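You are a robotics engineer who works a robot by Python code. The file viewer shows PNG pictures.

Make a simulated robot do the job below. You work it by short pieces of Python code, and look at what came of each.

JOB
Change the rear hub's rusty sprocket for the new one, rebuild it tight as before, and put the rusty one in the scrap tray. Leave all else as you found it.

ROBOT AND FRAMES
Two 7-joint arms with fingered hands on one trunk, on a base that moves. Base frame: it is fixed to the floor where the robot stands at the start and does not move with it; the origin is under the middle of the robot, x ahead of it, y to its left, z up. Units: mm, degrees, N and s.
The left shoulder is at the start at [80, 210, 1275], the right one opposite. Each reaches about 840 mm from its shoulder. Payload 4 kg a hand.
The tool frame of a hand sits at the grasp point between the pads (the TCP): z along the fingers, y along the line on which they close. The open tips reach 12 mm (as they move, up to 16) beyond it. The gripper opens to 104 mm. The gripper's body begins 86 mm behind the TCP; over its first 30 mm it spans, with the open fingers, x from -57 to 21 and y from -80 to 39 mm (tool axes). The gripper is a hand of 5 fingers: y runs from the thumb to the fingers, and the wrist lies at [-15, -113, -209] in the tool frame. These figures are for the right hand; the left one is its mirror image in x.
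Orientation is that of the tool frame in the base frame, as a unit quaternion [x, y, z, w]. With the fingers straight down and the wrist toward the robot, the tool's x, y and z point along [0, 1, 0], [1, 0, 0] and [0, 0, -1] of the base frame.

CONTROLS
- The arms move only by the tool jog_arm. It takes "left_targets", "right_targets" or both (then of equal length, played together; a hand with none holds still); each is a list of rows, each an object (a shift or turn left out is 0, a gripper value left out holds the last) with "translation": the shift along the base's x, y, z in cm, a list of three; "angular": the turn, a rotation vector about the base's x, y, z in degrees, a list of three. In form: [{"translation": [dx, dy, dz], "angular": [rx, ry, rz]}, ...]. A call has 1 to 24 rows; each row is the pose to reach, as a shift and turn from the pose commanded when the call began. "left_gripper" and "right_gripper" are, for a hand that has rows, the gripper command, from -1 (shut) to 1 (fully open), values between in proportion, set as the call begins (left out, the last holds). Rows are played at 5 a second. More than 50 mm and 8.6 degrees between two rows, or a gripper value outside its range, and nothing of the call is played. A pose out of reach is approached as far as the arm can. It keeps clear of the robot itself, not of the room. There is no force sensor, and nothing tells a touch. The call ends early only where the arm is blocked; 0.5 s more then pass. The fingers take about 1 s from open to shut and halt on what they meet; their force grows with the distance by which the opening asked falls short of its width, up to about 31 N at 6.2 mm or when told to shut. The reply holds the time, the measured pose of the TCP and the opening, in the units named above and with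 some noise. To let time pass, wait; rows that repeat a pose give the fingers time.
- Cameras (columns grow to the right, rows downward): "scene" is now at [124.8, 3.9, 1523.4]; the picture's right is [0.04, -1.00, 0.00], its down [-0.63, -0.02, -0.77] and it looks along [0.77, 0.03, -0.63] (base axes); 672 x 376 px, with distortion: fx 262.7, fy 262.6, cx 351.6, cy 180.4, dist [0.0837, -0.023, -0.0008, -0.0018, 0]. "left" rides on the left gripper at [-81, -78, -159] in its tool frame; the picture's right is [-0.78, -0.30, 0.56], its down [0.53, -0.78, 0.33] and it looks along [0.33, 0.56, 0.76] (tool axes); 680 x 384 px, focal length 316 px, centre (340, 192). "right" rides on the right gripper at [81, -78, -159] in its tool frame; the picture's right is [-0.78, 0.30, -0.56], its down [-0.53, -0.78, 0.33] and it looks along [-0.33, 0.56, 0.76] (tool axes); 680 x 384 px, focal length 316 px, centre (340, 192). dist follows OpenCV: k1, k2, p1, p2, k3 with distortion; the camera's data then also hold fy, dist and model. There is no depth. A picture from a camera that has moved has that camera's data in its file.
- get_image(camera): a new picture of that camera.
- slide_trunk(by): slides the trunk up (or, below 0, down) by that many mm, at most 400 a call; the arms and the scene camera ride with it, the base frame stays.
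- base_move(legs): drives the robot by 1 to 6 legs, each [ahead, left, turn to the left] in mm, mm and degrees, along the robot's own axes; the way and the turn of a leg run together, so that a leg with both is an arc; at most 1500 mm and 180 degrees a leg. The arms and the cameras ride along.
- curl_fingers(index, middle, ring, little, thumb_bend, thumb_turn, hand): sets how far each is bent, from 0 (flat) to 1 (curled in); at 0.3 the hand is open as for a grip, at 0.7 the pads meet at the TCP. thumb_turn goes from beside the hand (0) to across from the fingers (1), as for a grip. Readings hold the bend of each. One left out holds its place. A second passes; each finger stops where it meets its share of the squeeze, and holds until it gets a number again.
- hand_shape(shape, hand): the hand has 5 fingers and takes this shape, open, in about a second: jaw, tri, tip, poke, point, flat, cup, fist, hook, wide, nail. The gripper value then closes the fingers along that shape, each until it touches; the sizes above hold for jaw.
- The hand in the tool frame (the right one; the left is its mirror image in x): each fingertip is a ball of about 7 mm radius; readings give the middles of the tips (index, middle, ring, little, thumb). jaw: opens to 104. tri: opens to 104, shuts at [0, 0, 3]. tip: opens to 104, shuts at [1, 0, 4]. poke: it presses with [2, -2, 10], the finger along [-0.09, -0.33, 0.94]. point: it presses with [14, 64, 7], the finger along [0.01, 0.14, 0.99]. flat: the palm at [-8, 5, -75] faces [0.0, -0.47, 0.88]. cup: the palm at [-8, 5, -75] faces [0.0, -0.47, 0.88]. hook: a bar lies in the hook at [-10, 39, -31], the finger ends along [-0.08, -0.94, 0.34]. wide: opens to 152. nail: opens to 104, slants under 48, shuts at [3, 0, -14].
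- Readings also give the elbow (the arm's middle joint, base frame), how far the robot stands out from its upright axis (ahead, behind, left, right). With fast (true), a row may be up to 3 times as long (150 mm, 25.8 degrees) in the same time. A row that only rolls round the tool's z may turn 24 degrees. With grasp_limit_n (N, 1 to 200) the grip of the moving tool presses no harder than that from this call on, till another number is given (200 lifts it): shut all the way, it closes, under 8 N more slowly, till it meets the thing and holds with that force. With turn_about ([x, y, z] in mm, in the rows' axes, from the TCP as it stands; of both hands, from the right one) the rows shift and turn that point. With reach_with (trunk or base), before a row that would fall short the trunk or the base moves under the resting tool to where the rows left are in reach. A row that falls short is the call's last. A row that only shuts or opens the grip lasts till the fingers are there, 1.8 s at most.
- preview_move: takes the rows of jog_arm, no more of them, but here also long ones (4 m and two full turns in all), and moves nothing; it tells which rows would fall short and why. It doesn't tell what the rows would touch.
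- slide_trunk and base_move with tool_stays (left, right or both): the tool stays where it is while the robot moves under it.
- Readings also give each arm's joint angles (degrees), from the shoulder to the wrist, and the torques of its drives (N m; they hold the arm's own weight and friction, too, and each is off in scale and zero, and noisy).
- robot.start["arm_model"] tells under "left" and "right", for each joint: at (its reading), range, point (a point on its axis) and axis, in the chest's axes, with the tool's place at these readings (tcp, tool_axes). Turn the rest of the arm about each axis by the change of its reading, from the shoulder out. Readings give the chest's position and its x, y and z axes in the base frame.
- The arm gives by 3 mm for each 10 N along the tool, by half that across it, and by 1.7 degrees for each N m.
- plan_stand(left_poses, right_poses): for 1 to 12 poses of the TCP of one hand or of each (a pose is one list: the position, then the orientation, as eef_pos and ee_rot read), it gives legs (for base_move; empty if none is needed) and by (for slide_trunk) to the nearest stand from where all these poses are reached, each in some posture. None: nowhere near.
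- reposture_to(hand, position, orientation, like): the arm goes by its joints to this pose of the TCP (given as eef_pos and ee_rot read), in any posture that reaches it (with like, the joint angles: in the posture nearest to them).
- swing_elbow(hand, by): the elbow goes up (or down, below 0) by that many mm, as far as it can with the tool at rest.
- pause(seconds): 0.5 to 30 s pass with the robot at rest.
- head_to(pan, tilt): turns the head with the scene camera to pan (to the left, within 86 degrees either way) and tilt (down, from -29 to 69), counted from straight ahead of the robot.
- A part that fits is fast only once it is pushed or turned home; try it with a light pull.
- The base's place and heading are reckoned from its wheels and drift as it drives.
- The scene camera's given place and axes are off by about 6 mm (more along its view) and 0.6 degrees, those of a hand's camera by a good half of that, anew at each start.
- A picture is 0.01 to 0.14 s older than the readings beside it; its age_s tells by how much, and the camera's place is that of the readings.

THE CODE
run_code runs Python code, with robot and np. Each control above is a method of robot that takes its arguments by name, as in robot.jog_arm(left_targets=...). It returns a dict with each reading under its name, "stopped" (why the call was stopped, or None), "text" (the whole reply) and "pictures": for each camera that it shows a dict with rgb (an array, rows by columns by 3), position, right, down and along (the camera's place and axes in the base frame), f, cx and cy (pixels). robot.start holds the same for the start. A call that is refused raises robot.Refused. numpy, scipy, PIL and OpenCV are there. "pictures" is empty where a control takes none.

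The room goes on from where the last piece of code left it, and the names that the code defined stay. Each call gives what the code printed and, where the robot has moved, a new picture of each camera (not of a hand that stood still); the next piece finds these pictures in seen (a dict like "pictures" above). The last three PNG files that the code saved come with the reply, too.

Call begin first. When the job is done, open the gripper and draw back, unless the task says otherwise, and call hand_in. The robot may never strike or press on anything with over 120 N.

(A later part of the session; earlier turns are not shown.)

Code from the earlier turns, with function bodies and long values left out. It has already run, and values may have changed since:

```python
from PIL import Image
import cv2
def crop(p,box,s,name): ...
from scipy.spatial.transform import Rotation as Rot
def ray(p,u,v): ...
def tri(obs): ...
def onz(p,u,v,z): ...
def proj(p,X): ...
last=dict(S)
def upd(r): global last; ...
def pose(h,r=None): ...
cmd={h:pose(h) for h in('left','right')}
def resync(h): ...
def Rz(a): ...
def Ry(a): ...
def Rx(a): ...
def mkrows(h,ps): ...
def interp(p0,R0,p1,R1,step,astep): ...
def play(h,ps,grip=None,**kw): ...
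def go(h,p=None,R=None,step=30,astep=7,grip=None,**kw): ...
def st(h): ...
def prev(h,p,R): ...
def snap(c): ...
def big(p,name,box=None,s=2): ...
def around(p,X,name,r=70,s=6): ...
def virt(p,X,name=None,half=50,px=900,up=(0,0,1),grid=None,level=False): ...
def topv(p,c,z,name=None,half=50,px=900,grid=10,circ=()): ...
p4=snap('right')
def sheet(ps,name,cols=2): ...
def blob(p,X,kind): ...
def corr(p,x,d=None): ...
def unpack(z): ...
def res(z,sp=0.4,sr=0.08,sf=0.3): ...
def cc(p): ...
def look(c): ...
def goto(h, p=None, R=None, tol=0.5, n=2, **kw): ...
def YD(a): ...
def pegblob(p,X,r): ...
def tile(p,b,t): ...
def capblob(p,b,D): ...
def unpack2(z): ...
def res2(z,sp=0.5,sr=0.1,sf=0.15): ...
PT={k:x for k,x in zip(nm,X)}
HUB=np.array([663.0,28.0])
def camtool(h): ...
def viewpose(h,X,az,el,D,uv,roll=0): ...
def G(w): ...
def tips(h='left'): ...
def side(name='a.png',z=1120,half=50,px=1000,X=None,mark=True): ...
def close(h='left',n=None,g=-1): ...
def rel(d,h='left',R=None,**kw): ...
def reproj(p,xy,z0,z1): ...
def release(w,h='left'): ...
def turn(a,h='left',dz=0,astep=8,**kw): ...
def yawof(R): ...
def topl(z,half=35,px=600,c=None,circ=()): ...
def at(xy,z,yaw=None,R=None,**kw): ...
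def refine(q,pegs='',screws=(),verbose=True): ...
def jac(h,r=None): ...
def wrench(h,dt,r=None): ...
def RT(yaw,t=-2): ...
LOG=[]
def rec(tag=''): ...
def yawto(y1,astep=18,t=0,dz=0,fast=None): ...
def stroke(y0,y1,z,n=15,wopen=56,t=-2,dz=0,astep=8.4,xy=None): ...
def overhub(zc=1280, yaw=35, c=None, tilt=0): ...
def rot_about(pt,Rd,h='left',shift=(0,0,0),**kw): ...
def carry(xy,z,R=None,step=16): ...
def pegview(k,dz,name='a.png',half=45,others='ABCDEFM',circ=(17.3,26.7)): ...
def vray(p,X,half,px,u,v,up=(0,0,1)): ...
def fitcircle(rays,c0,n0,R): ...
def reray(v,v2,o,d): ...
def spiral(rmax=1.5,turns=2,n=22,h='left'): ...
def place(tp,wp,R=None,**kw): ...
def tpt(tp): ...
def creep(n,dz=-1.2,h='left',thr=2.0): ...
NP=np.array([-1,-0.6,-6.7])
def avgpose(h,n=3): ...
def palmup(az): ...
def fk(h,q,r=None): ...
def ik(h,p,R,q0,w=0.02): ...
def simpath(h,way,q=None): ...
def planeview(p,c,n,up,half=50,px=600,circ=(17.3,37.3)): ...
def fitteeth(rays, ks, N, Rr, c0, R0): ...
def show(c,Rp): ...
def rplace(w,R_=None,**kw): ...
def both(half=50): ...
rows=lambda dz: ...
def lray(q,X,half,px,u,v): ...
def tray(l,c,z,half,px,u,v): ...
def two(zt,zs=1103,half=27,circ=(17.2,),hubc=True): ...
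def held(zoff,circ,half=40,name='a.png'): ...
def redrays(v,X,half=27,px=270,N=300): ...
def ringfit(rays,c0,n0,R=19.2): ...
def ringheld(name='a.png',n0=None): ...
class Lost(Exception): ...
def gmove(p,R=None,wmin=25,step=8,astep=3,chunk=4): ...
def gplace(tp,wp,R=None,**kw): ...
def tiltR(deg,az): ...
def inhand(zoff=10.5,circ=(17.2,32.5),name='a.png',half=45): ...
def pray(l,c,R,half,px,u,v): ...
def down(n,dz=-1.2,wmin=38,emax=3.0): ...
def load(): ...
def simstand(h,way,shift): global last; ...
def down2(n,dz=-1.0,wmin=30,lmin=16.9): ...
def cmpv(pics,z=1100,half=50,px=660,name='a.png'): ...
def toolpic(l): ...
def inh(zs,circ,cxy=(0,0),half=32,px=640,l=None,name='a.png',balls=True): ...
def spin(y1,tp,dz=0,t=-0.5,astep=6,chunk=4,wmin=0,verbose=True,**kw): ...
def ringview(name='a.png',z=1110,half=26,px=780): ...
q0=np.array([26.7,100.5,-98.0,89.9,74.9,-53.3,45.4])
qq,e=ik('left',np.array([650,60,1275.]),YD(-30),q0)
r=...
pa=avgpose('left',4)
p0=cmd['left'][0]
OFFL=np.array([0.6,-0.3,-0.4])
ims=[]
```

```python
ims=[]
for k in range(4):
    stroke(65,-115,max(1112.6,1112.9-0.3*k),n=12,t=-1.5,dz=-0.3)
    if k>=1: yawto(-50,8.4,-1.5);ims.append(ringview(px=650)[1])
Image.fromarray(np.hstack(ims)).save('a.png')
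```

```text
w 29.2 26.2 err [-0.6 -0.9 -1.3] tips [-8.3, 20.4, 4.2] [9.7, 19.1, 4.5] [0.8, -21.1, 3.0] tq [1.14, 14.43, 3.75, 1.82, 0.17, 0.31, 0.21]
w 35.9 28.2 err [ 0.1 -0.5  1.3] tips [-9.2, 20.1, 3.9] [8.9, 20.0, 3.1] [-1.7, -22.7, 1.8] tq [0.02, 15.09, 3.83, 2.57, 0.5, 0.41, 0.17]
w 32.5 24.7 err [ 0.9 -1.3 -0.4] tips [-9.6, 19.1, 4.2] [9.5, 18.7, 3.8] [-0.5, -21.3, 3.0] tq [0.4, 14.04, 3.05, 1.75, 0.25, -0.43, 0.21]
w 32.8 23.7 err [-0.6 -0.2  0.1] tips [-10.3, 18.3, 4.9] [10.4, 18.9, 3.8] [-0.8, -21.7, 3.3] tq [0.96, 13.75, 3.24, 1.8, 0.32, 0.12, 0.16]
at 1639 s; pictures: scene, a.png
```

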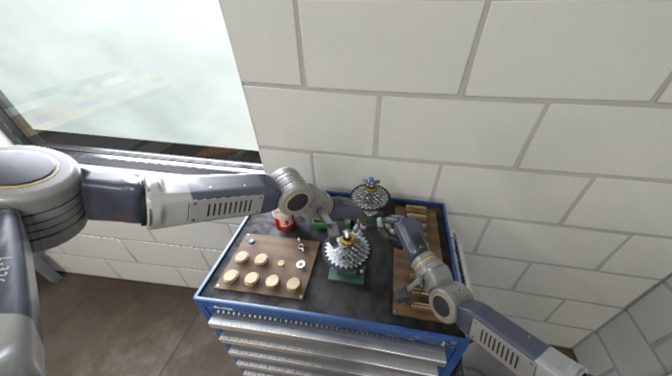

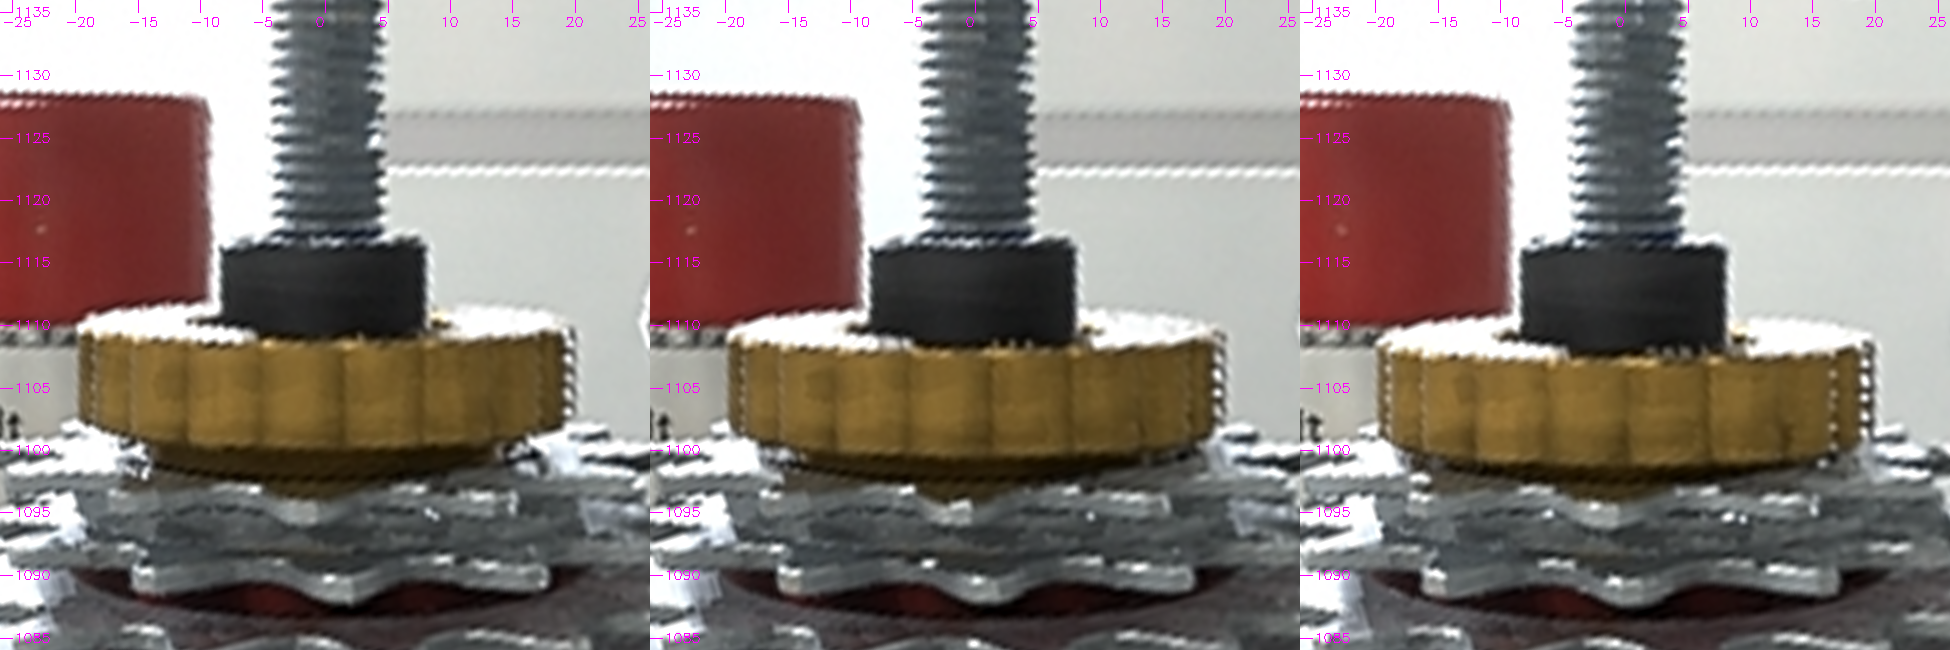

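```python
for tag,r in LOG:
    p=r['left_eef_pos']
    if r['t']<700 and abs(p[0]-663)<6 and abs(p[1]-28)<6:
        f=np.array(r['left_fingertips'])[[0,1,4]]
        print(tag,r['t'],p,round(yawof(Rot.from_quat(r['left_ee_rot'])),1),r['left_width'],r['left_joint torques'][4:],f.tolist())
```

```text
497.3 [662.1, 28.0, 1113.1] -49.9 28.6 [-0.4, 1.04, 0.23] [[-8.6, 21.9, 3.8], [9.9, 22.5, 3.8], [-0.2, -25.3, 2.5]]
ccw 498.2 [662.5, 26.2, 1112.6] -45.0 28.2 [-0.56, 1.0, 0.27] [[-8.9, 21.2, 3.5], [9.9, 22.5, 3.8], [2.1, -24.9, 3.4]]
ccw 498.9 [663.0, 25.9, 1112.4] -40.1 27.3 [-0.99, 0.85, 0.22] [[-8.9, 21.2, 3.5], [8.4, 22.1, 4.2], [4.9, -23.1, 3.3]]
ccw 499.6 [663.0, 25.9, 1112.3] -35.5 26.8 [-0.83, 0.74, 0.37] [[-10.9, 19.5, 4.5], [8.4, 22.8, 4.1], [5.8, -24.5, 1.6]]
ccw 500.9 [664.1, 29.1, 1113.1] -30.2 27.7 [-0.21, 0.6, 0.49] [[-9.0, 23.0, 3.7], [8.8, 20.8, 4.4], [-3.4, -23.7, 3.1]]
ccw 501.5 [665.9, 30.1, 1111.9] -24.9 28.1 [-0.15, 0.86, 0.37] [[-7.9, 22.6, 3.9], [9.0, 19.8, 4.4], [-6.9, -23.9, 2.6]]
ccw 502.0 [663.8, 30.5, 1112.3] -20.0 27.6 [-0.48, 0.7, 0.35] [[-8.8, 23.3, 4.5], [9.4, 21.0, 3.9], [-3.9, -24.3, 2.8]]
ccw 502.5 [663.6, 29.8, 1113.4] -13.1 27.2 [-0.54, 0.45, 0.31] [[-9.4, 21.8, 3.7], [9.7, 22.7, 4.0], [-1.1, -24.5, 2.7]]
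ccw 503.1 [663.5, 29.5, 1113.4] -6.2 27.1 [-0.68, 0.2, 0.3] [[-9.4, 21.8, 3.7], [9.7, 22.7, 4.0], [0.5, -24.2, 2.7]]
ccw 503.7 [663.4, 29.3, 1113.5] 0.8 27.1 [-0.71, 0.2, 0.33] [[-9.4, 21.8, 3.7], [9.7, 22.7, 4.0], [0.5, -24.2, 2.7]]
ccw 504.3 [663.0, 27.4, 1112.0] 8.2 27.1 [-0.56, 0.02, 0.32] [[-9.4, 21.8, 3.7], [9.7, 22.7, 4.0], [0.5, -24.2, 2.7]]
ccw 504.9 [663.0, 27.4, 1112.1] 15.0 27.1 [-0.54, -0.01, 0.3] [[-9.4, 21.8, 3.7], [8.3, 21.8, 3.4], [0.5, -24.2, 2.7]]
ccw 505.5 [662.9, 27.5, 1112.1] 22.0 27.1 [-0.67, -0.24, 0.3] [[-9.4, 21.8, 3.7], [8.3, 21.8, 3.4], [0.5, -24.2, 2.7]]
ccw 506.2 [662.8, 27.6, 1112.1] 28.9 27.1 [-0.55, -0.69, 0.25] [[-9.4, 21.8, 3.7], [8.3, 21.8, 3.4], [0.5, -24.2, 2.7]]
ccw 506.7 [662.7, 27.5, 1112.0] 35.9 27.1 [-0.47, -0.66, 0.26] [[-9.4, 21.8, 3.7], [8.3, 21.8, 3.4], [0.5, -24.2, 2.7]]
ccw 507.2 [662.6, 27.4, 1112.0] 43.2 27.1 [-0.26, -0.56, 0.22] [[-9.4, 21.8, 3.7], [8.3, 21.8, 3.4], [0.5, -24.2, 2.7]]
ccw 507.8 [662.5, 27.4, 1112.0] 49.9 27.1 [-0.27, -0.63, 0.21] [[-9.4, 21.8, 3.7], [8.3, 21.8, 3.4], [0.5, -24.2, 2.7]]
ccw 508.4 [662.5, 27.4, 1112.0] 56.9 27.1 [-0.27, -0.83, 0.21] [[-9.4, 21.8, 3.7], [8.3, 21.8, 3.4], [0.5, -24.2, 2.7]]
ccw 509.0 [661.5, 28.9, 1114.1] 63.9 27.1 [-0.11, -0.87, 0.18] [[-9.4, 21.8, 3.7], [8.3, 21.8, 3.4], [0.5, -24.2, 2.7]]
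 599.5 [663.8, 26.5, 1114.5] -50.0 32.6 [-0.21, 0.73, 0.25] [[-8.1, 21.8, 4.1], [7.3, 23.0, 4.0], [-0.1, -24.7, 3.1]]
 599.9 [664.0, 26.7, 1114.8] -50.0 32.6 [-0.32, 0.76, 0.2] [[-8.1, 21.8, 4.1], [7.3, 23.0, 4.0], [-1.1, -25.2, 3.5]]
 600.4 [663.2, 28.2, 1116.2] -49.9 32.2 [-0.12, 1.19, 0.27] [[-9.0, 23.3, 4.4], [7.3, 23.0, 4.0], [-1.1, -25.2, 3.5]]
 640.9 [663.1, 28.8, 1114.5] -50.1 32.4 [-0.3, 0.61, 0.23] [[-9.0, 23.3, 4.0], [7.8, 23.3, 4.0], [-0.2, -25.4, 2.3]]
 641.9 [662.2, 28.6, 1117.2] -50.1 32.4 [-0.31, 0.52, 0.21] [[-8.5, 23.1, 5.5], [8.9, 22.6, 4.4], [-0.2, -25.4, 2.3]]
 643.0 [662.9, 27.7, 1117.6] -50.2 32.7 [-0.25, 0.91, 0.3] [[-9.2, 22.6, 4.1], [8.8, 23.0, 3.3], [0.2, -23.9, 2.0]]
 678.2 [663.4, 27.3, 1106.0] -96.5 46.1 [0.25, 0.16, 0.34] [[-9.1, 29.0, 4.1], [7.9, 28.7, 4.2], [0.3, -31.0, 2.7]]
 679.8 [664.2, 29.6, 1115.9] -96.5 38.4 [0.61, 0.23, 0.23] [[-9.1, 24.8, 3.4], [8.9, 24.6, 3.9], [-0.5, -28.9, 3.7]]
 683.8 [664.1, 29.6, 1115.7] -96.5 38.0 [0.52, 0.38, 0.24] [[-8.4, 23.6, 4.0], [7.5, 25.3, 4.2], [0.3, -28.7, 2.7]]
 685.0 [663.5, 22.3, 1115.9] -96.5 37.4 [0.3, 0.26, 0.27] [[-8.9, 25.5, 4.1], [7.5, 25.3, 4.2], [-0.7, -29.0, 3.2]]
at 1639 s; pictures: none, as the robot has not moved
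```

```python
def knurl(q,zr=(1102.3,1107.0),span=38):
    im=virt(q,[*HUB,1113],half=15,px=300,level=True).astype(float).mean(2)
    prof=im[140:165].mean(0);dark=np.clip(110-prof,0,None);dark[:40]=0;dark[260:]=0
    xs=np.where(dark>25)[0];off=((xs.min()+xs.max())/2-149.5)/10 if len(xs) else 0
    o=q['position'];a=np.array(HUB)-o[:2];a/=np.linalg.norm(a);r=np.array([a[1],-a[0]])
    th=np.radians(np.arange(-span,span+.01,0.5));zs=np.linspace(*zr,10)
    xy=np.array(HUB)+off*r+19.6*(np.outer(np.cos(th),-a)+np.outer(np.sin(th),r))
    P=np.concatenate([np.c_[xy,np.full(len(th),z)] for z in zs])
    uv=proj(q,P).reshape(len(zs),len(th),2).astype(np.float32)
    v=cv2.remap(q['rgb'],uv[...,0]-.5,uv[...,1]-.5,cv2.INTER_CUBIC).astype(float).mean(2).mean(0)
    v-=np.polyval(np.polyfit(th,v,2),th);w=np.hanning(len(th))
    return th,v,w,off
def kphase(q,N=20):
    th,v,w,off=knurl(q);c=(v*w*np.exp(1j*N*th)).sum();return np.degrees(np.angle(c))/N,abs(c)/w.sum(),off
q=look('right');th,v,w,off=knurl(q)
print(off,[(N,round(abs((v*w*np.exp(1j*N*th)).sum())/w.sum(),2)) for N in range(14,28)])
print([np.round(kphase(look('right')),2) for i in range(3)])
```

```text
-1.5 [(14, np.float64(0.33)), (15, np.float64(0.69)), (16, np.float64(1.23)), (17, np.float64(1.88)), (18, np.float64(2.57)), (19, np.float64(3.21)), (20, np.float64(3.71)), (21, np.float64(4.01)), (22, np.float64(4.06)), (23, np.float64(3.88)), (24, np.float64(3.5)), (25, np.float64(2.98)), (26, np.float64(2.4)), (27, np.float64(1.83))]
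[array([-4.93,  3.94, -1.55]), array([-5.1 ,  3.72, -1.5 ]), array([-5.09,  3.7 , -1.5 ])]
at 1639 s; pictures: none, as the robot has not moved
```

```python
def knurl(q,zr=(1102.3,1107.0),span=38):
    im=virt(q,[*HUB,1113],half=15,px=300,level=True).astype(float).max(2)
    prof=im[135:160].mean(0);i0=150
    lo=i0
    while lo>5 and prof[lo]<115: lo-=1
    hi=i0
    while hi<295 and prof[hi]<115: hi+=1
    off=((lo+hi)/2-149.5)/10 if 150<hi-lo<185 else 0.0
    o=q['position'];a=np.array(HUB)-o[:2];a/=np.linalg.norm(a);r=np.array([a[1],-a[0]])
    th=np.radians(np.arange(-span,span+.01,0.5));zs=np.linspace(*zr,10)
    xy=np.array(HUB)+off*r+19.6*(np.outer(np.cos(th),-a)+np.outer(np.sin(th),r))
    P=np.concatenate([np.c_[xy,np.full(len(th),z)] for z in zs])
    uv=proj(q,P).reshape(len(zs),len(th),2).astype(np.float32)
    v=cv2.remap(q['rgb'],uv[...,0]-.5,uv[...,1]-.5,cv2.INTER_CUBIC).astype(float).mean(2).mean(0)
    v-=np.polyval(np.polyfit(th,v,2),th);w=np.hanning(len(th))
    return th,v,w,off
q=look('right');th,v,w,off=knurl(q)
print(off,[(N,float(round(abs((v*w*np.exp(1j*N*th)).sum())/w.sum(),2))) for N in range(17,26)])
NK=20
def track(y0,y1,z,n,step=6,t=-2,opn=56):
    yawto(y0,8.4,t);at(HUB,z,step=3)
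    ph0=kphase(look('right'),NK)[0]
    play('left',[cmd['left']],-1,grasp_limit_n=n);play('left',[cmd['left']])
    tot=0;per=360/NK;ys=[y0]+list(np.linspace(y0,y1,int(np.ceil(abs(y1-y0)/step))+1)[1:]);yp=y0
    for y in ys:
        if y!=y0: yawto(y,8.4,t)
        ph,am,off=kphase(look('right'),NK);d=(ph-ph0+per/2+ (2 if y!=y0 else 0))%per-per/2-(2 if y!=y0 else 0);ph0=ph;tot+=d
        f=np.array(last['left_fingertips'])[[0,1,4]];p,R=pose('left')
        print('%.0f ring %.1f (d %.1f amp %.1f) w %.1f z %.1f tq7 %.2f'%(y,tot,d,am,last['left_width'],p[2],last['left_joint torques'][6]),f.tolist())
    if opn:
        play('left',[cmd['left']],G(opn));ph=kphase(look('right'),NK)[0];d=(ph-ph0+per/2)%per-per/2;print('after opening %.1f'%(tot+d))
track(-14,-86,1111.8,12)
```

```text
-0.15 [(17, 2.1), (18, 2.81), (19, 3.46), (20, 3.97), (21, 4.27), (22, 4.33), (23, 4.15), (24, 3.77), (25, 3.24)]
-14 ring 0.3 (d 0.3 amp 3.8) w 31.2 z 1111.3 tq7 0.31 [[-8.9, 21.4, 2.4], [8.7, 21.8, 3.5], [0.0, -24.1, 2.4]]
-20 ring -1.5 (d -1.8 amp 4.0) w 30.5 z 1111.7 tq7 0.15 [[-8.3, 21.3, 4.8], [8.7, 21.8, 3.5], [-1.6, -24.2, 3.1]]
-26 ring -8.4 (d -6.8 amp 4.6) w 30.7 z 1111.7 tq7 0.27 [[-8.3, 21.3, 4.8], [8.7, 21.8, 3.5], [-1.6, -24.2, 3.1]]
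-32 ring -13.5 (d -5.2 amp 4.0) w 31.1 z 1111.6 tq7 0.16 [[-8.3, 21.3, 4.8], [8.7, 21.8, 3.5], [-0.6, -23.4, 3.3]]
-38 ring -19.9 (d -6.4 amp 4.2) w 31.1 z 1111.5 tq7 0.22 [[-8.3, 21.3, 4.8], [8.7, 21.8, 3.5], [-0.7, -24.7, 1.6]]
-44 ring -22.5 (d -2.6 amp 4.6) w 31.2 z 1111.7 tq7 0.15 [[-8.3, 21.3, 4.8], [8.7, 21.8, 3.5], [-2.2, -24.2, 2.7]]
-50 ring -26.0 (d -3.5 amp 4.5) w 31.1 z 1112.2 tq7 0.29 [[-8.3, 21.3, 4.8], [8.7, 21.8, 3.5], [-0.2, -23.2, 1.8]]
-56 ring -28.8 (d -2.8 amp 5.3) w 31.1 z 1112.2 tq7 0.16 [[-8.3, 21.3, 4.8], [8.7, 21.8, 3.5], [-0.2, -23.2, 1.8]]
-62 ring -32.2 (d -3.5 amp 4.1) w 31.1 z 1112.2 tq7 0.30 [[-8.2, 21.6, 4.4], [9.2, 21.4, 3.4], [1.6, -23.4, 1.6]]
-68 ring -32.5 (d -0.2 amp 4.1) w 30.6 z 1111.7 tq7 0.21 [[-8.2, 21.6, 4.4], [8.7, 20.6, 4.1], [1.6, -23.4, 1.6]]
-74 ring -34.0 (d -1.5 amp 4.0) w 29.7 z 1111.6 tq7 0.27 [[-8.2, 21.6, 4.4], [8.7, 20.9, 3.8], [-1.3, -22.8, 2.5]]
-80 ring -38.1 (d -4.1 amp 4.5) w 29.6 z 1111.7 tq7 0.30 [[-8.2, 21.6, 4.4], [8.7, 20.9, 3.8], [-1.3, -22.8, 2.5]]
-86 ring -40.9 (d -2.9 amp 4.7) w 29.3 z 1111.5 tq7 0.41 [[-8.2, 21.6, 4.4], [9.5, 19.3, 3.8], [-1.1, -22.9, 3.4]]
after opening -41.2
at 1652 s; pictures: scene, left
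```

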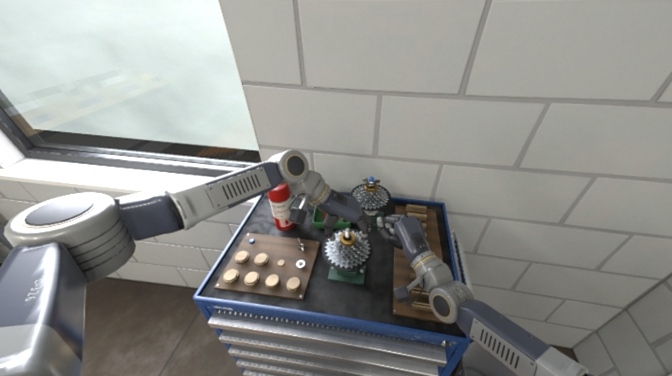

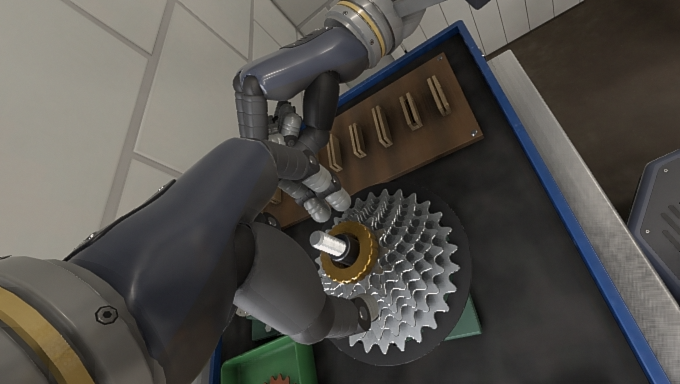

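```python
track(-14,-86,1111.6,20)
yawto(-50,8.4,-2);q,im=ringview(px=900,z=1106);Image.fromarray(im).save('a.png')
```

```text
-14 ring 0.2 (d 0.2 amp 4.0) w 32.7 z 1110.9 tq7 0.23 [[-9.1, 23.2, 4.2], [9.4, 22.0, 3.0], [-0.1, -25.3, 2.8]]
-20 ring 0.2 (d -0.0 amp 3.4) w 30.9 z 1111.1 tq7 0.19 [[-8.2, 23.1, 3.5], [9.7, 20.9, 3.6], [-1.7, -23.3, 3.2]]
-26 ring -0.0 (d -0.3 amp 3.2) w 30.9 z 1112.4 tq7 0.11 [[-8.0, 23.6, 3.8], [9.7, 20.9, 3.6], [-4.9, -23.6, 3.2]]
-32 ring -4.4 (d -4.3 amp 4.6) w 30.0 z 1112.3 tq7 0.09 [[-8.4, 22.5, 4.5], [9.7, 20.9, 3.6], [-4.1, -23.7, 3.6]]
-38 ring -7.5 (d -3.2 amp 3.1) w 30.6 z 1112.3 tq7 -0.11 [[-8.4, 22.5, 4.5], [9.7, 20.8, 3.6], [-3.2, -23.9, 3.2]]
-44 ring -7.6 (d -0.1 amp 4.8) w 24.9 z 1114.1 tq7 0.56 [[-9.1, 20.8, 3.9], [8.6, 16.2, 3.1], [11.3, -14.2, 0.3]]
-50 ring -7.6 (d 0.1 amp 4.6) w 25.0 z 1113.9 tq7 0.51 [[-8.7, 21.8, 3.6], [10.5, 17.0, 3.1], [8.7, -13.7, 0.1]]
-56 ring -2.8 (d 4.7 amp 3.8) w 25.1 z 1112.1 tq7 0.49 [[-9.3, 23.3, 3.9], [9.8, 16.1, 3.1], [7.0, -14.9, 0.1]]
-62 ring -3.3 (d -0.5 amp 3.5) w 24.0 z 1116.6 tq7 0.50 [[-8.3, 20.2, 3.5], [9.7, 15.2, 2.6], [5.5, -12.3, -0.2]]
-68 ring -4.0 (d -0.7 amp 3.7) w 23.2 z 1116.8 tq7 0.50 [[-7.5, 21.1, 3.0], [9.7, 15.2, 2.6], [2.6, -12.4, 0.3]]
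-74 ring -3.8 (d 0.2 amp 3.2) w 23.4 z 1117.4 tq7 0.52 [[-6.9, 21.5, 4.2], [9.9, 14.6, 1.6], [0.2, -13.1, -0.6]]
-80 ring -7.8 (d -3.9 amp 4.6) w 23.4 z 1116.1 tq7 0.45 [[-6.9, 21.5, 4.2], [10.6, 12.8, 1.7], [-1.9, -13.4, 1.2]]
-86 ring -5.1 (d 2.7 amp 3.5) w 23.3 z 1116.3 tq7 0.36 [[-7.3, 20.6, 3.1], [8.7, 7.4, -1.7], [1.4, -13.7, 1.9]]
after opening -7.3
at 1668 s; pictures: scene, left, a.png
```

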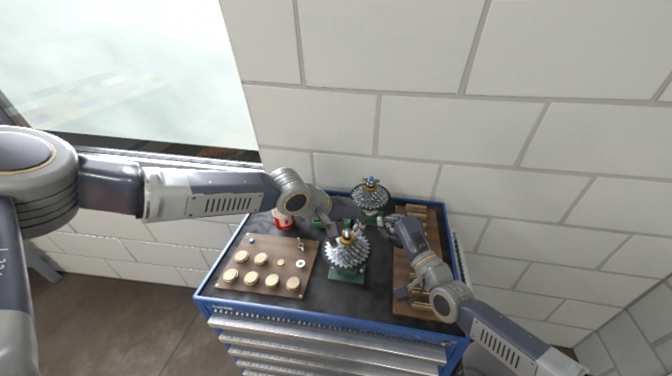

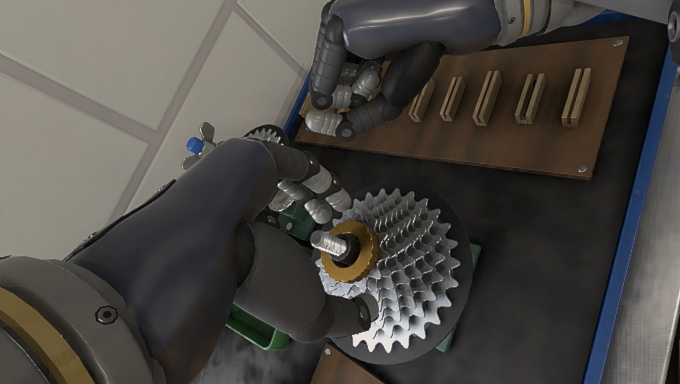

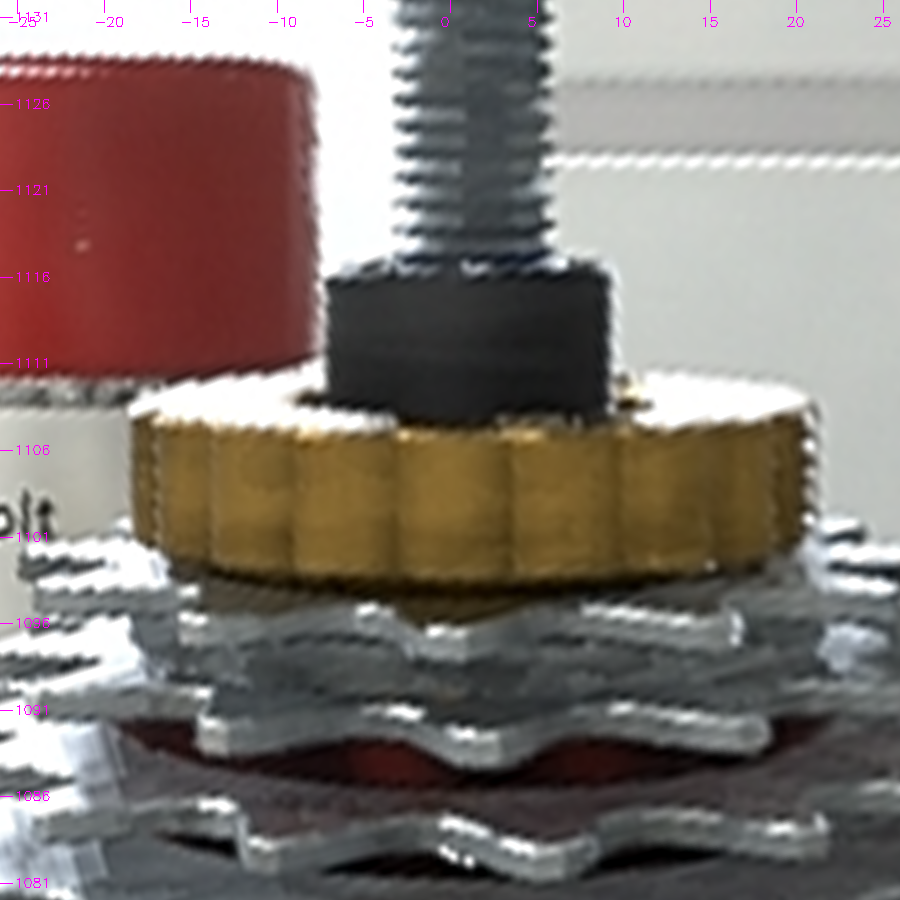

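```python
at(HUB,1112.5,step=3)
track(-30,-55,1111.6,26,step=5)
track(-45,-70,1111.6,26,step=5)
```

```text
-30 ring -0.0 (d -0.0 amp 4.3) w 24.4 z 1112.1 tq7 0.18 [[-9.1, 21.1, 3.8], [10.3, 19.7, 3.5], [1.1, -23.3, 3.2]]
-35 ring 0.1 (d 0.1 amp 3.6) w 22.6 z 1112.7 tq7 0.03 [[-9.3, 20.2, 3.9], [11.1, 17.7, 3.2], [-1.7, -22.4, 2.6]]
-40 ring 0.3 (d 0.1 amp 3.9) w 22.6 z 1112.4 tq7 -0.01 [[-9.3, 20.2, 3.9], [11.5, 17.6, 3.1], [-3.8, -23.4, 2.1]]
-45 ring 0.1 (d -0.2 amp 4.4) w 22.6 z 1112.0 tq7 -0.18 [[-9.0, 21.3, 4.4], [10.2, 16.9, 3.6], [-4.3, -22.8, 2.7]]
-50 ring 0.0 (d -0.1 amp 4.1) w 22.5 z 1112.0 tq7 -0.51 [[-8.0, 22.3, 3.6], [10.9, 17.4, 3.7], [-6.5, -21.4, 2.7]]
-55 ring -1.4 (d -1.4 amp 3.8) w 17.1 z 1112.0 tq7 0.27 [[-8.4, 15.4, 2.4], [10.8, 11.0, 2.4], [10.4, 4.5, -8.2]]
after opening -1.8
-45 ring 0.3 (d 0.3 amp 4.2) w 30.5 z 1111.0 tq7 0.19 [[-8.9, 19.7, 3.2], [9.5, 22.2, 3.1], [0.4, -20.9, 2.4]]
-50 ring 0.2 (d -0.1 amp 3.7) w 27.9 z 1111.4 tq7 0.31 [[-7.2, 19.6, 4.4], [9.1, 20.7, 4.5], [-2.3, -21.2, 1.9]]
-55 ring 0.3 (d 0.1 amp 4.3) w 26.8 z 1111.0 tq7 0.06 [[-7.2, 19.6, 4.4], [9.1, 20.7, 4.5], [-4.6, -21.0, 2.7]]
-60 ring 0.2 (d -0.1 amp 3.8) w 26.7 z 1112.1 tq7 0.00 [[-7.2, 19.6, 4.4], [8.7, 19.9, 4.8], [-5.9, -20.4, 1.7]]
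-65 ring 0.4 (d 0.2 amp 3.4) w 26.6 z 1112.1 tq7 -0.15 [[-7.1, 20.4, 4.1], [9.8, 18.3, 3.7], [-7.1, -19.4, 2.1]]
-70 ring 0.3 (d -0.1 amp 3.7) w 26.5 z 1111.1 tq7 -0.27 [[-7.1, 20.4, 4.1], [9.8, 18.3, 3.7], [-7.1, -19.4, 2.1]]
after opening 0.2
at 1686 s; pictures: scene, left
```

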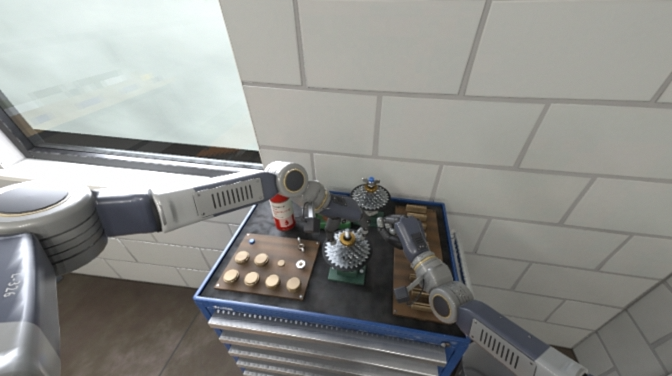

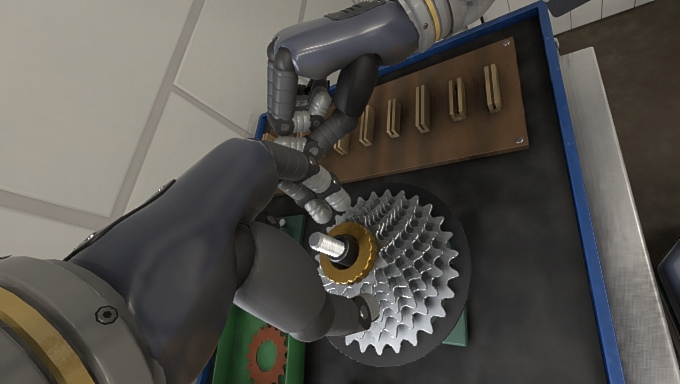

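```python
rel([0,0,45],step=10)
rel([0,0,-27],h='right',step=8)
qL2=look('right')
cmpv([p4,qL2],z=1100,half=33,px=980)
rel([0,0,27],h='right',step=8)
```

```text
[ 535.9   -4.2 1096. ] az -165.8
[ 529.7  -84.9 1098.4] az -139.7
at 1690 s; pictures: scene, left, a.png
```

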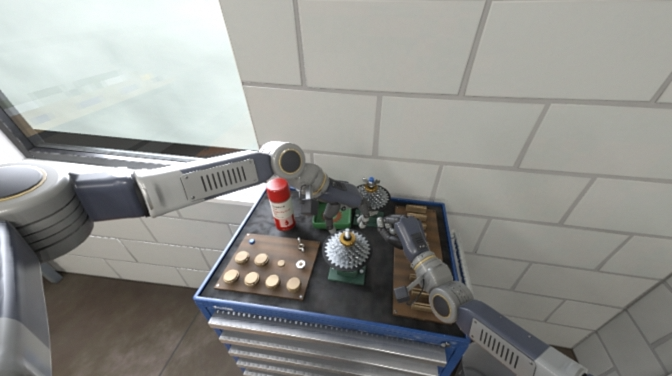

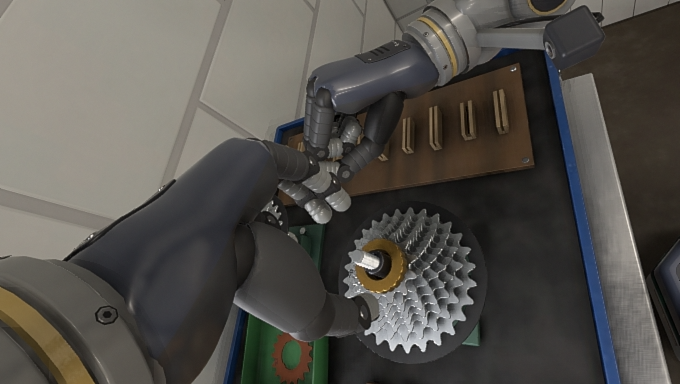

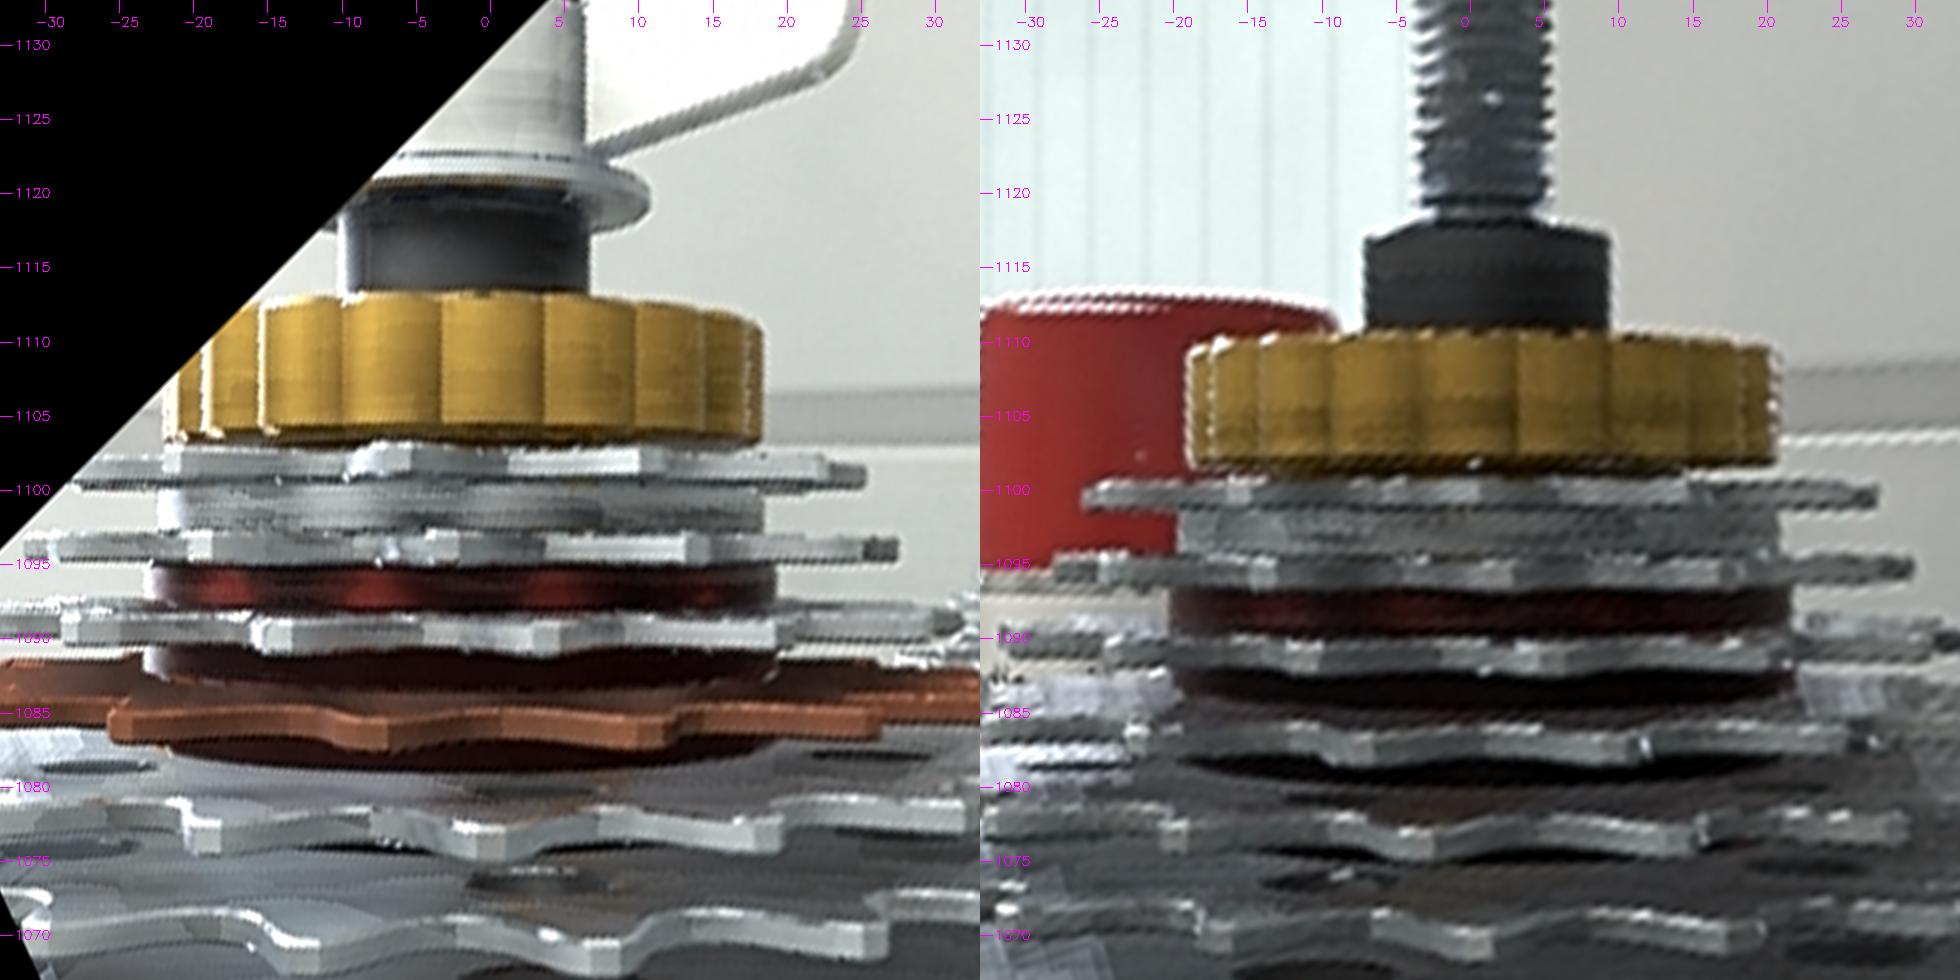

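```python
at(HUB,1185,R=YD(-50),step=15)
upd(robot.hand_shape(shape='nail',hand='left'))
RN=YD(-50)*Ry(-16)
at(HUB,1160,R=RN,step=10)
ims=[]
for w in (36,24,20):
    release(w);f=np.array(last['left_fingertips']);print(w,last['left_width'],f.tolist())
    q=look('right');im=virt(q,[*HUB,1168],half=36,px=648,grid=5,level=True)
    o=q['position'];X=np.array([*HUB,1168.]);a=X-o;a[2]=0;Dd=np.linalg.norm(a);a/=Dd;r_=np.cross(a,[0,0,1])
    for t,rr in [(x,7) for x in tips()[[0,4]]]+[(pose('left')[0],0.7)]:
        k=Dd/((t-o)@a);s=(t-o)*k+o-X;cv2.circle(im,(int(324+s@r_*9),int(324-s[2]*9)),int(rr*k*9),(0,255,0),1,cv2.LINE_AA)
    ims.append(im)
Image.fromarray(np.hstack(ims)).save('a.png');print(pose('left')[0],NP)
```

```text
36 37.1 [[-2.2, 24.9, -14.1], [8.9, -4.0, -47.2], [25.4, -6.7, -54.6], [35.9, -7.2, -61.6], [-0.6, -25.6, -15.0]]
24 24.0 [[-3.0, 19.1, -14.0], [8.9, -4.0, -47.2], [25.1, -7.3, -54.8], [35.2, -7.5, -61.5], [-2.1, -20.0, -14.8]]
20 19.5 [[-2.8, 16.8, -12.9], [8.9, -4.0, -47.2], [25.3, -6.9, -56.1], [35.2, -7.5, -61.5], [-2.8, -17.7, -15.1]]
[ 663.    28.1 1159.2] [-1.  -0.6 -6.7]
at 1699 s; pictures: scene, left, a.png
```

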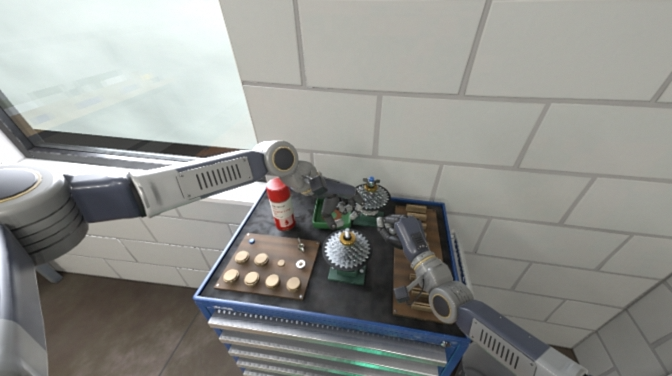

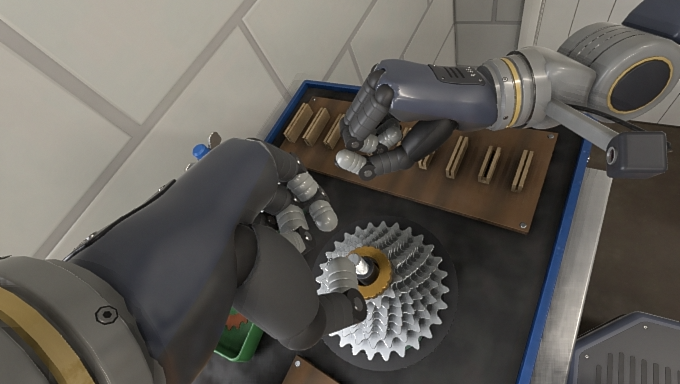

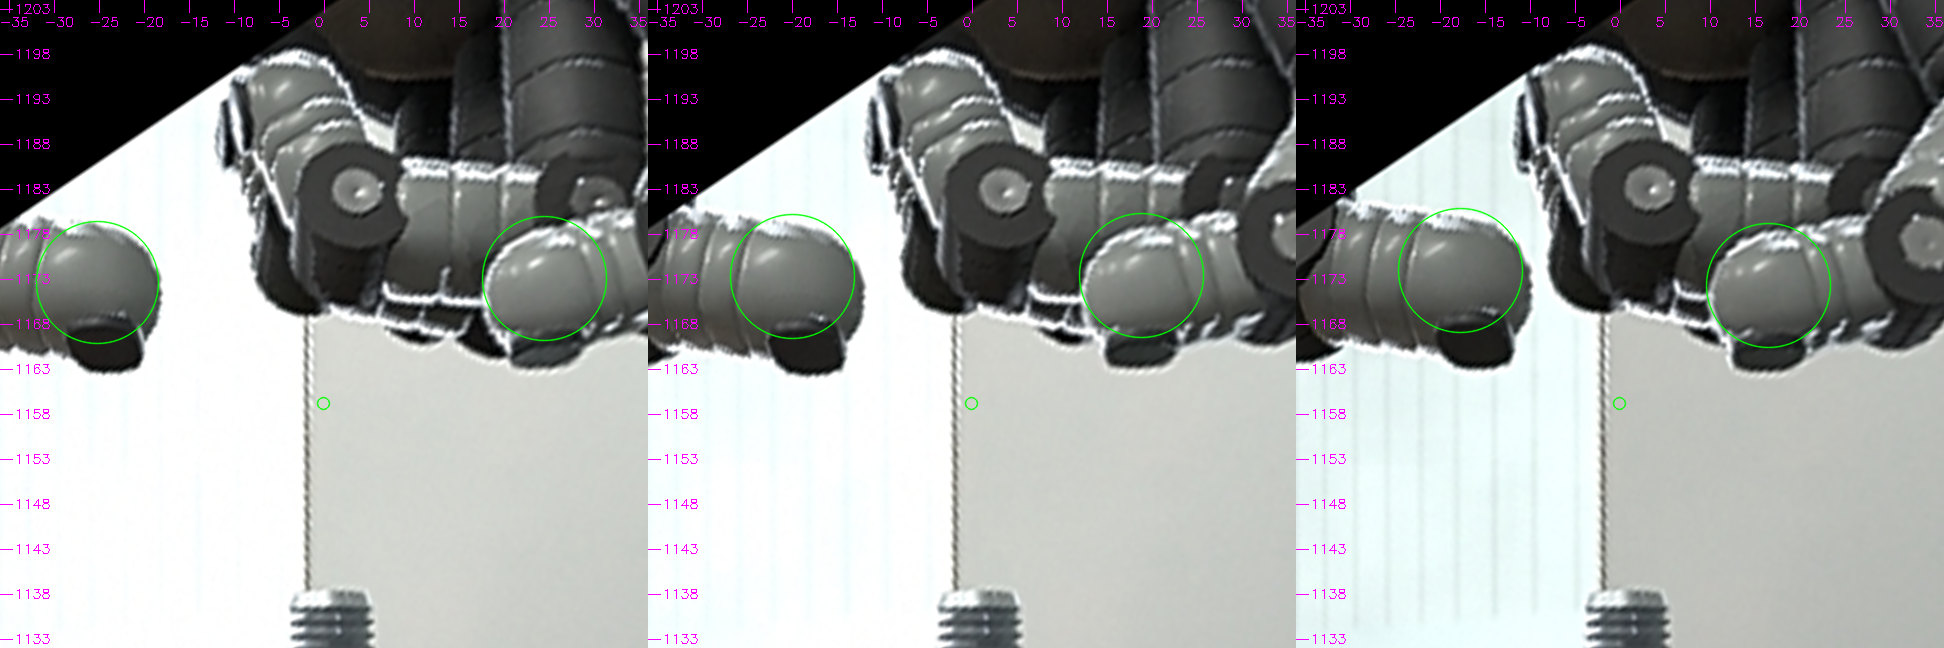

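```python
release(38)
W=PT['W'][:2];WP=np.array([-1.5,-0.4,-7.4])
RW=YD(40)*Ry(-13)
at(HUB,1185,step=15)
simpath('left',[([*HUB,1185],YD(-5)*Ry(-13)),([*HUB,1185],RW),([*W,1185],RW),([*W,970],RW)])
at(HUB,1185,R=RW,astep=8);at(W,1185,step=25);place(WP,[*W,1020],step=25)
pa=avgpose('left',4);print('off',pa-cmd['left'][0]+OFFL);st('left')
l=look('left');l2,d=refine(l,'ABCDEF',('s2','s3'))
a=topv(l2,W,978,half=30,px=900,grid=10,circ=(12.2,5.2));b=topv(l,W,978,half=30,px=900,grid=10,circ=(12.2,5.2))
Image.fromarray(np.hstack([a,b])).save('a.png')
```

```text
[ 663.   28. 1185.] err 0.0 [  19.  119. -124.   93.   82.  -32.   84.] elbow [ 423.  315. 1549.] wrist [ 555.   99. 1385.]
[ 663.   28. 1185.] err 0.0 [   1.  119. -128.   87.   84.  -65.  130.] elbow [ 442.  236. 1550.] wrist [ 536.    2. 1385.]
[ 670.  162. 1185.] err 0.0 [  25.  123. -127.   98.   77.  -54.  124.] elbow [ 403.  332. 1565.] wrist [ 543.  136. 1385.]
[670. 162. 970.] err 0.0 [  16.   89. -141.   82.   45.  -51.  146.] elbow [ 472.  311. 1404.] wrist [ 543.  136. 1170.]
off [ 0.62  1.08 -0.68]
left t 1710.7 pos [ 671.2  163.  1011.8] err [ 0.1  1.4 -0.3] rot err [ 0.1  0.  -0.1] w 37.3 q [32.1, 78.0, -114.7, 88.5, 34.9, -68.2, 123.5]
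refine ['F', 's3'] [ 0.06  0.66  1.08  0.06  0.01 -0.09] rms 0.16
at 1711 s; pictures: scene, left, a.png
```

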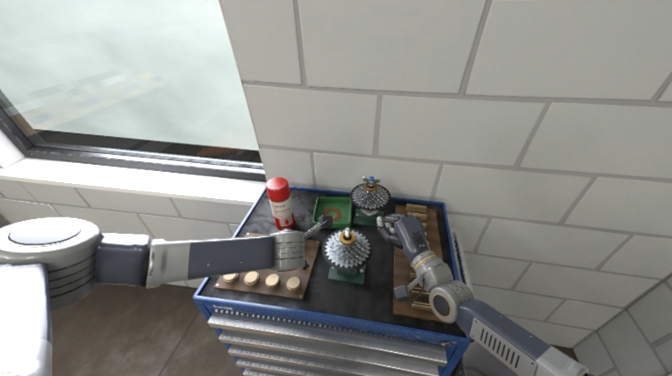

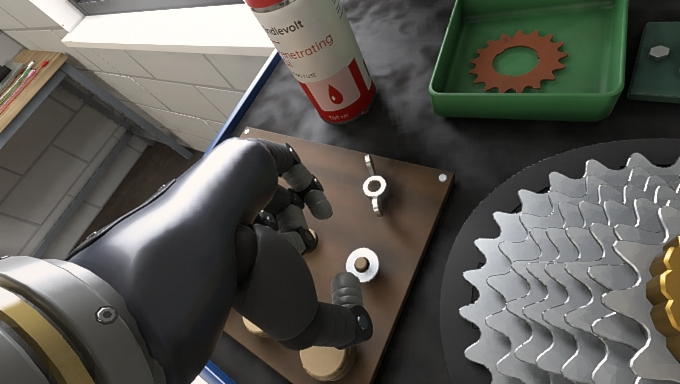

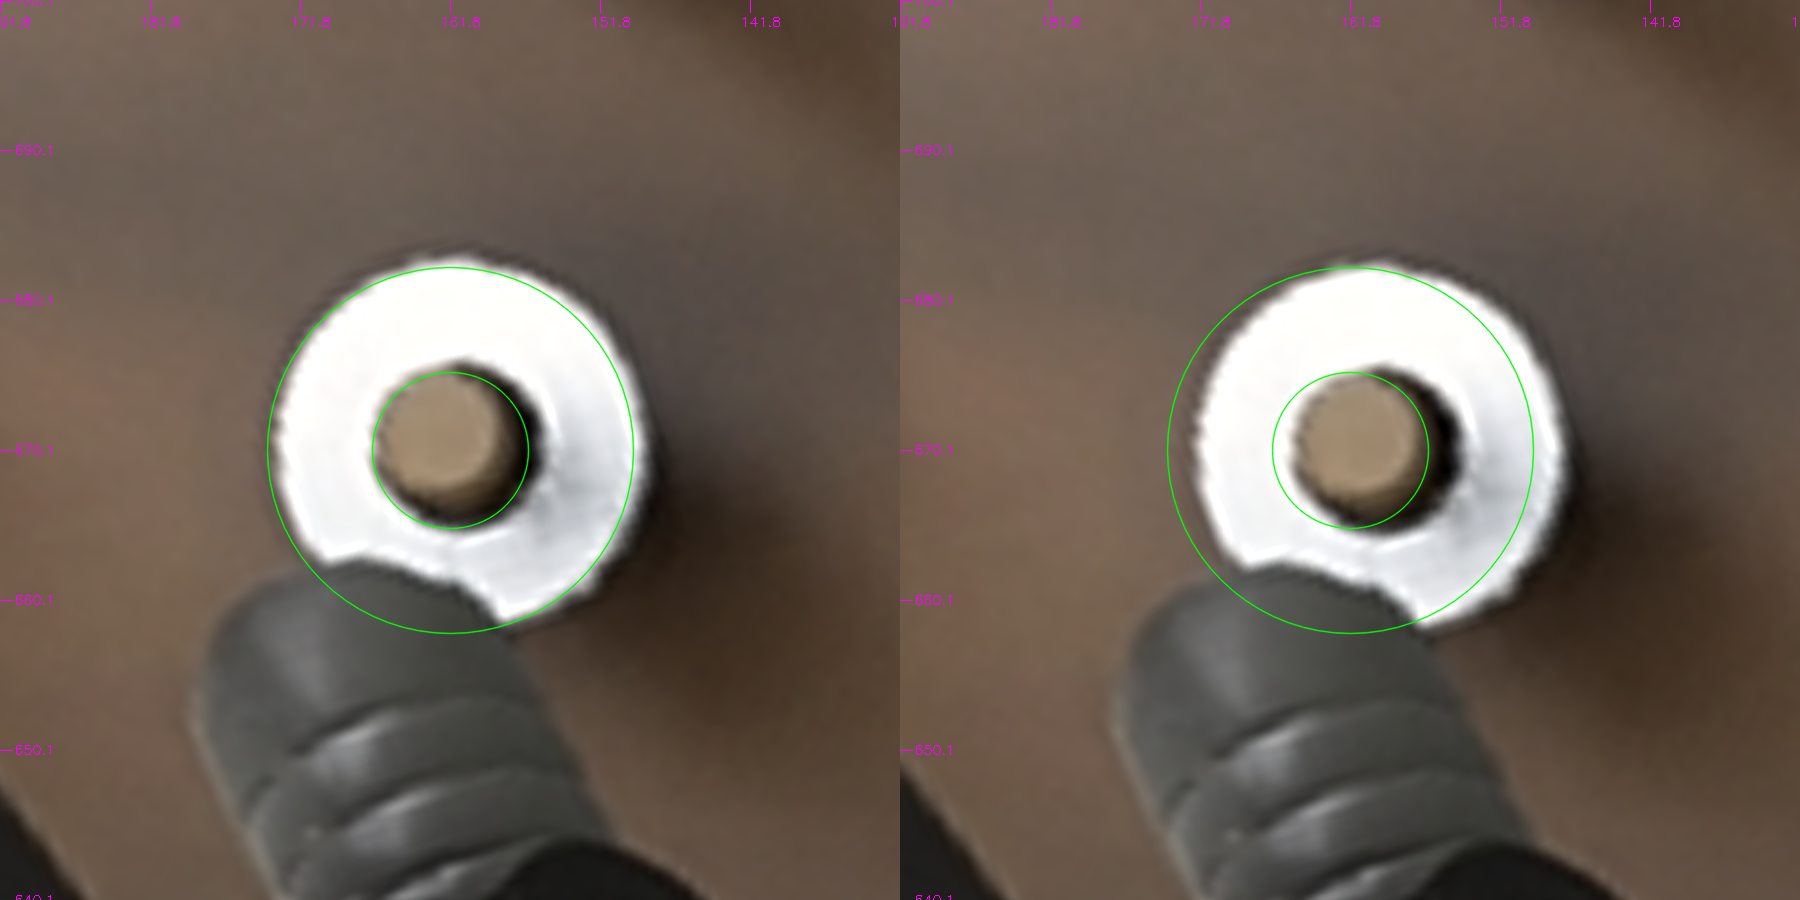

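```python
OFFL=OFFL-0.7*np.array([0.62,1.08,-0.68])
WC=np.array([670.2,160.8])
place(WP,[*WC,990],step=8);rec();print(load(),tpt(WP))
place(WP,[*WC,980],step=4);rec();print(load(),tpt(WP))
place(WP,[*WC,976.2],step=2);rec();print(load(),tpt(WP))
la=look('left')
close('left',5);rec();print(load(),tpt(WP))
lb=look('left')
Image.fromarray(np.hstack([virt(x,[*WC,977],half=30,px=900) for x in (la,lb)])).save('a.png')
```

```text
40.0 err [ 1.  -1.  -1.7] rerr -0.1 tq [0.05, 11.23, 4.14, 1.97, -1.03, -0.08, 0.19] [[-2.1, 26.1, -14.9], [8.9, -4.0, -47.2], [-2.0, -26.3, -14.0]]
15.21 [671.2 159.8 988.3]
 40.0 err [ 1.2 -2.3  1.1] rerr -0.1 tq [0.22, 11.52, 4.49, 1.77, -1.04, -0.2, 0.28] [[-2.1, 26.1, -14.9], [8.9, -4.0, -47.2], [-2.0, -26.3, -14.0]]
15.609999999999998 [671.4 158.5 981.1]
 40.0 err [ 0.8 -0.1  0.6] rerr -0.1 tq [0.51, 11.71, 4.22, 2.39, -1.05, -0.11, 0.3] [[-2.1, 26.1, -14.9], [8.9, -4.0, -47.2], [-2.0, -26.3, -14.0]]
15.709999999999999 [671.  160.7 976.8]
closed w 17.9 tips [[-3.3, 16.2, -13.1], [8.2, -2.9, -55.7]] [-3.2, -18.1, -14.8]
 40.0 err [ 2.2 -0.7  1.5] rerr -0.1 tq [0.75, 10.57, 3.53, 1.74, -0.76, -0.09, 0.2] [[-3.3, 16.2, -13.1], [8.2, -2.9, -55.7], [-3.2, -18.1, -14.8]]
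13.92 [672.4 160.1 977.7]
at 1716 s; pictures: scene, left, a.png
```

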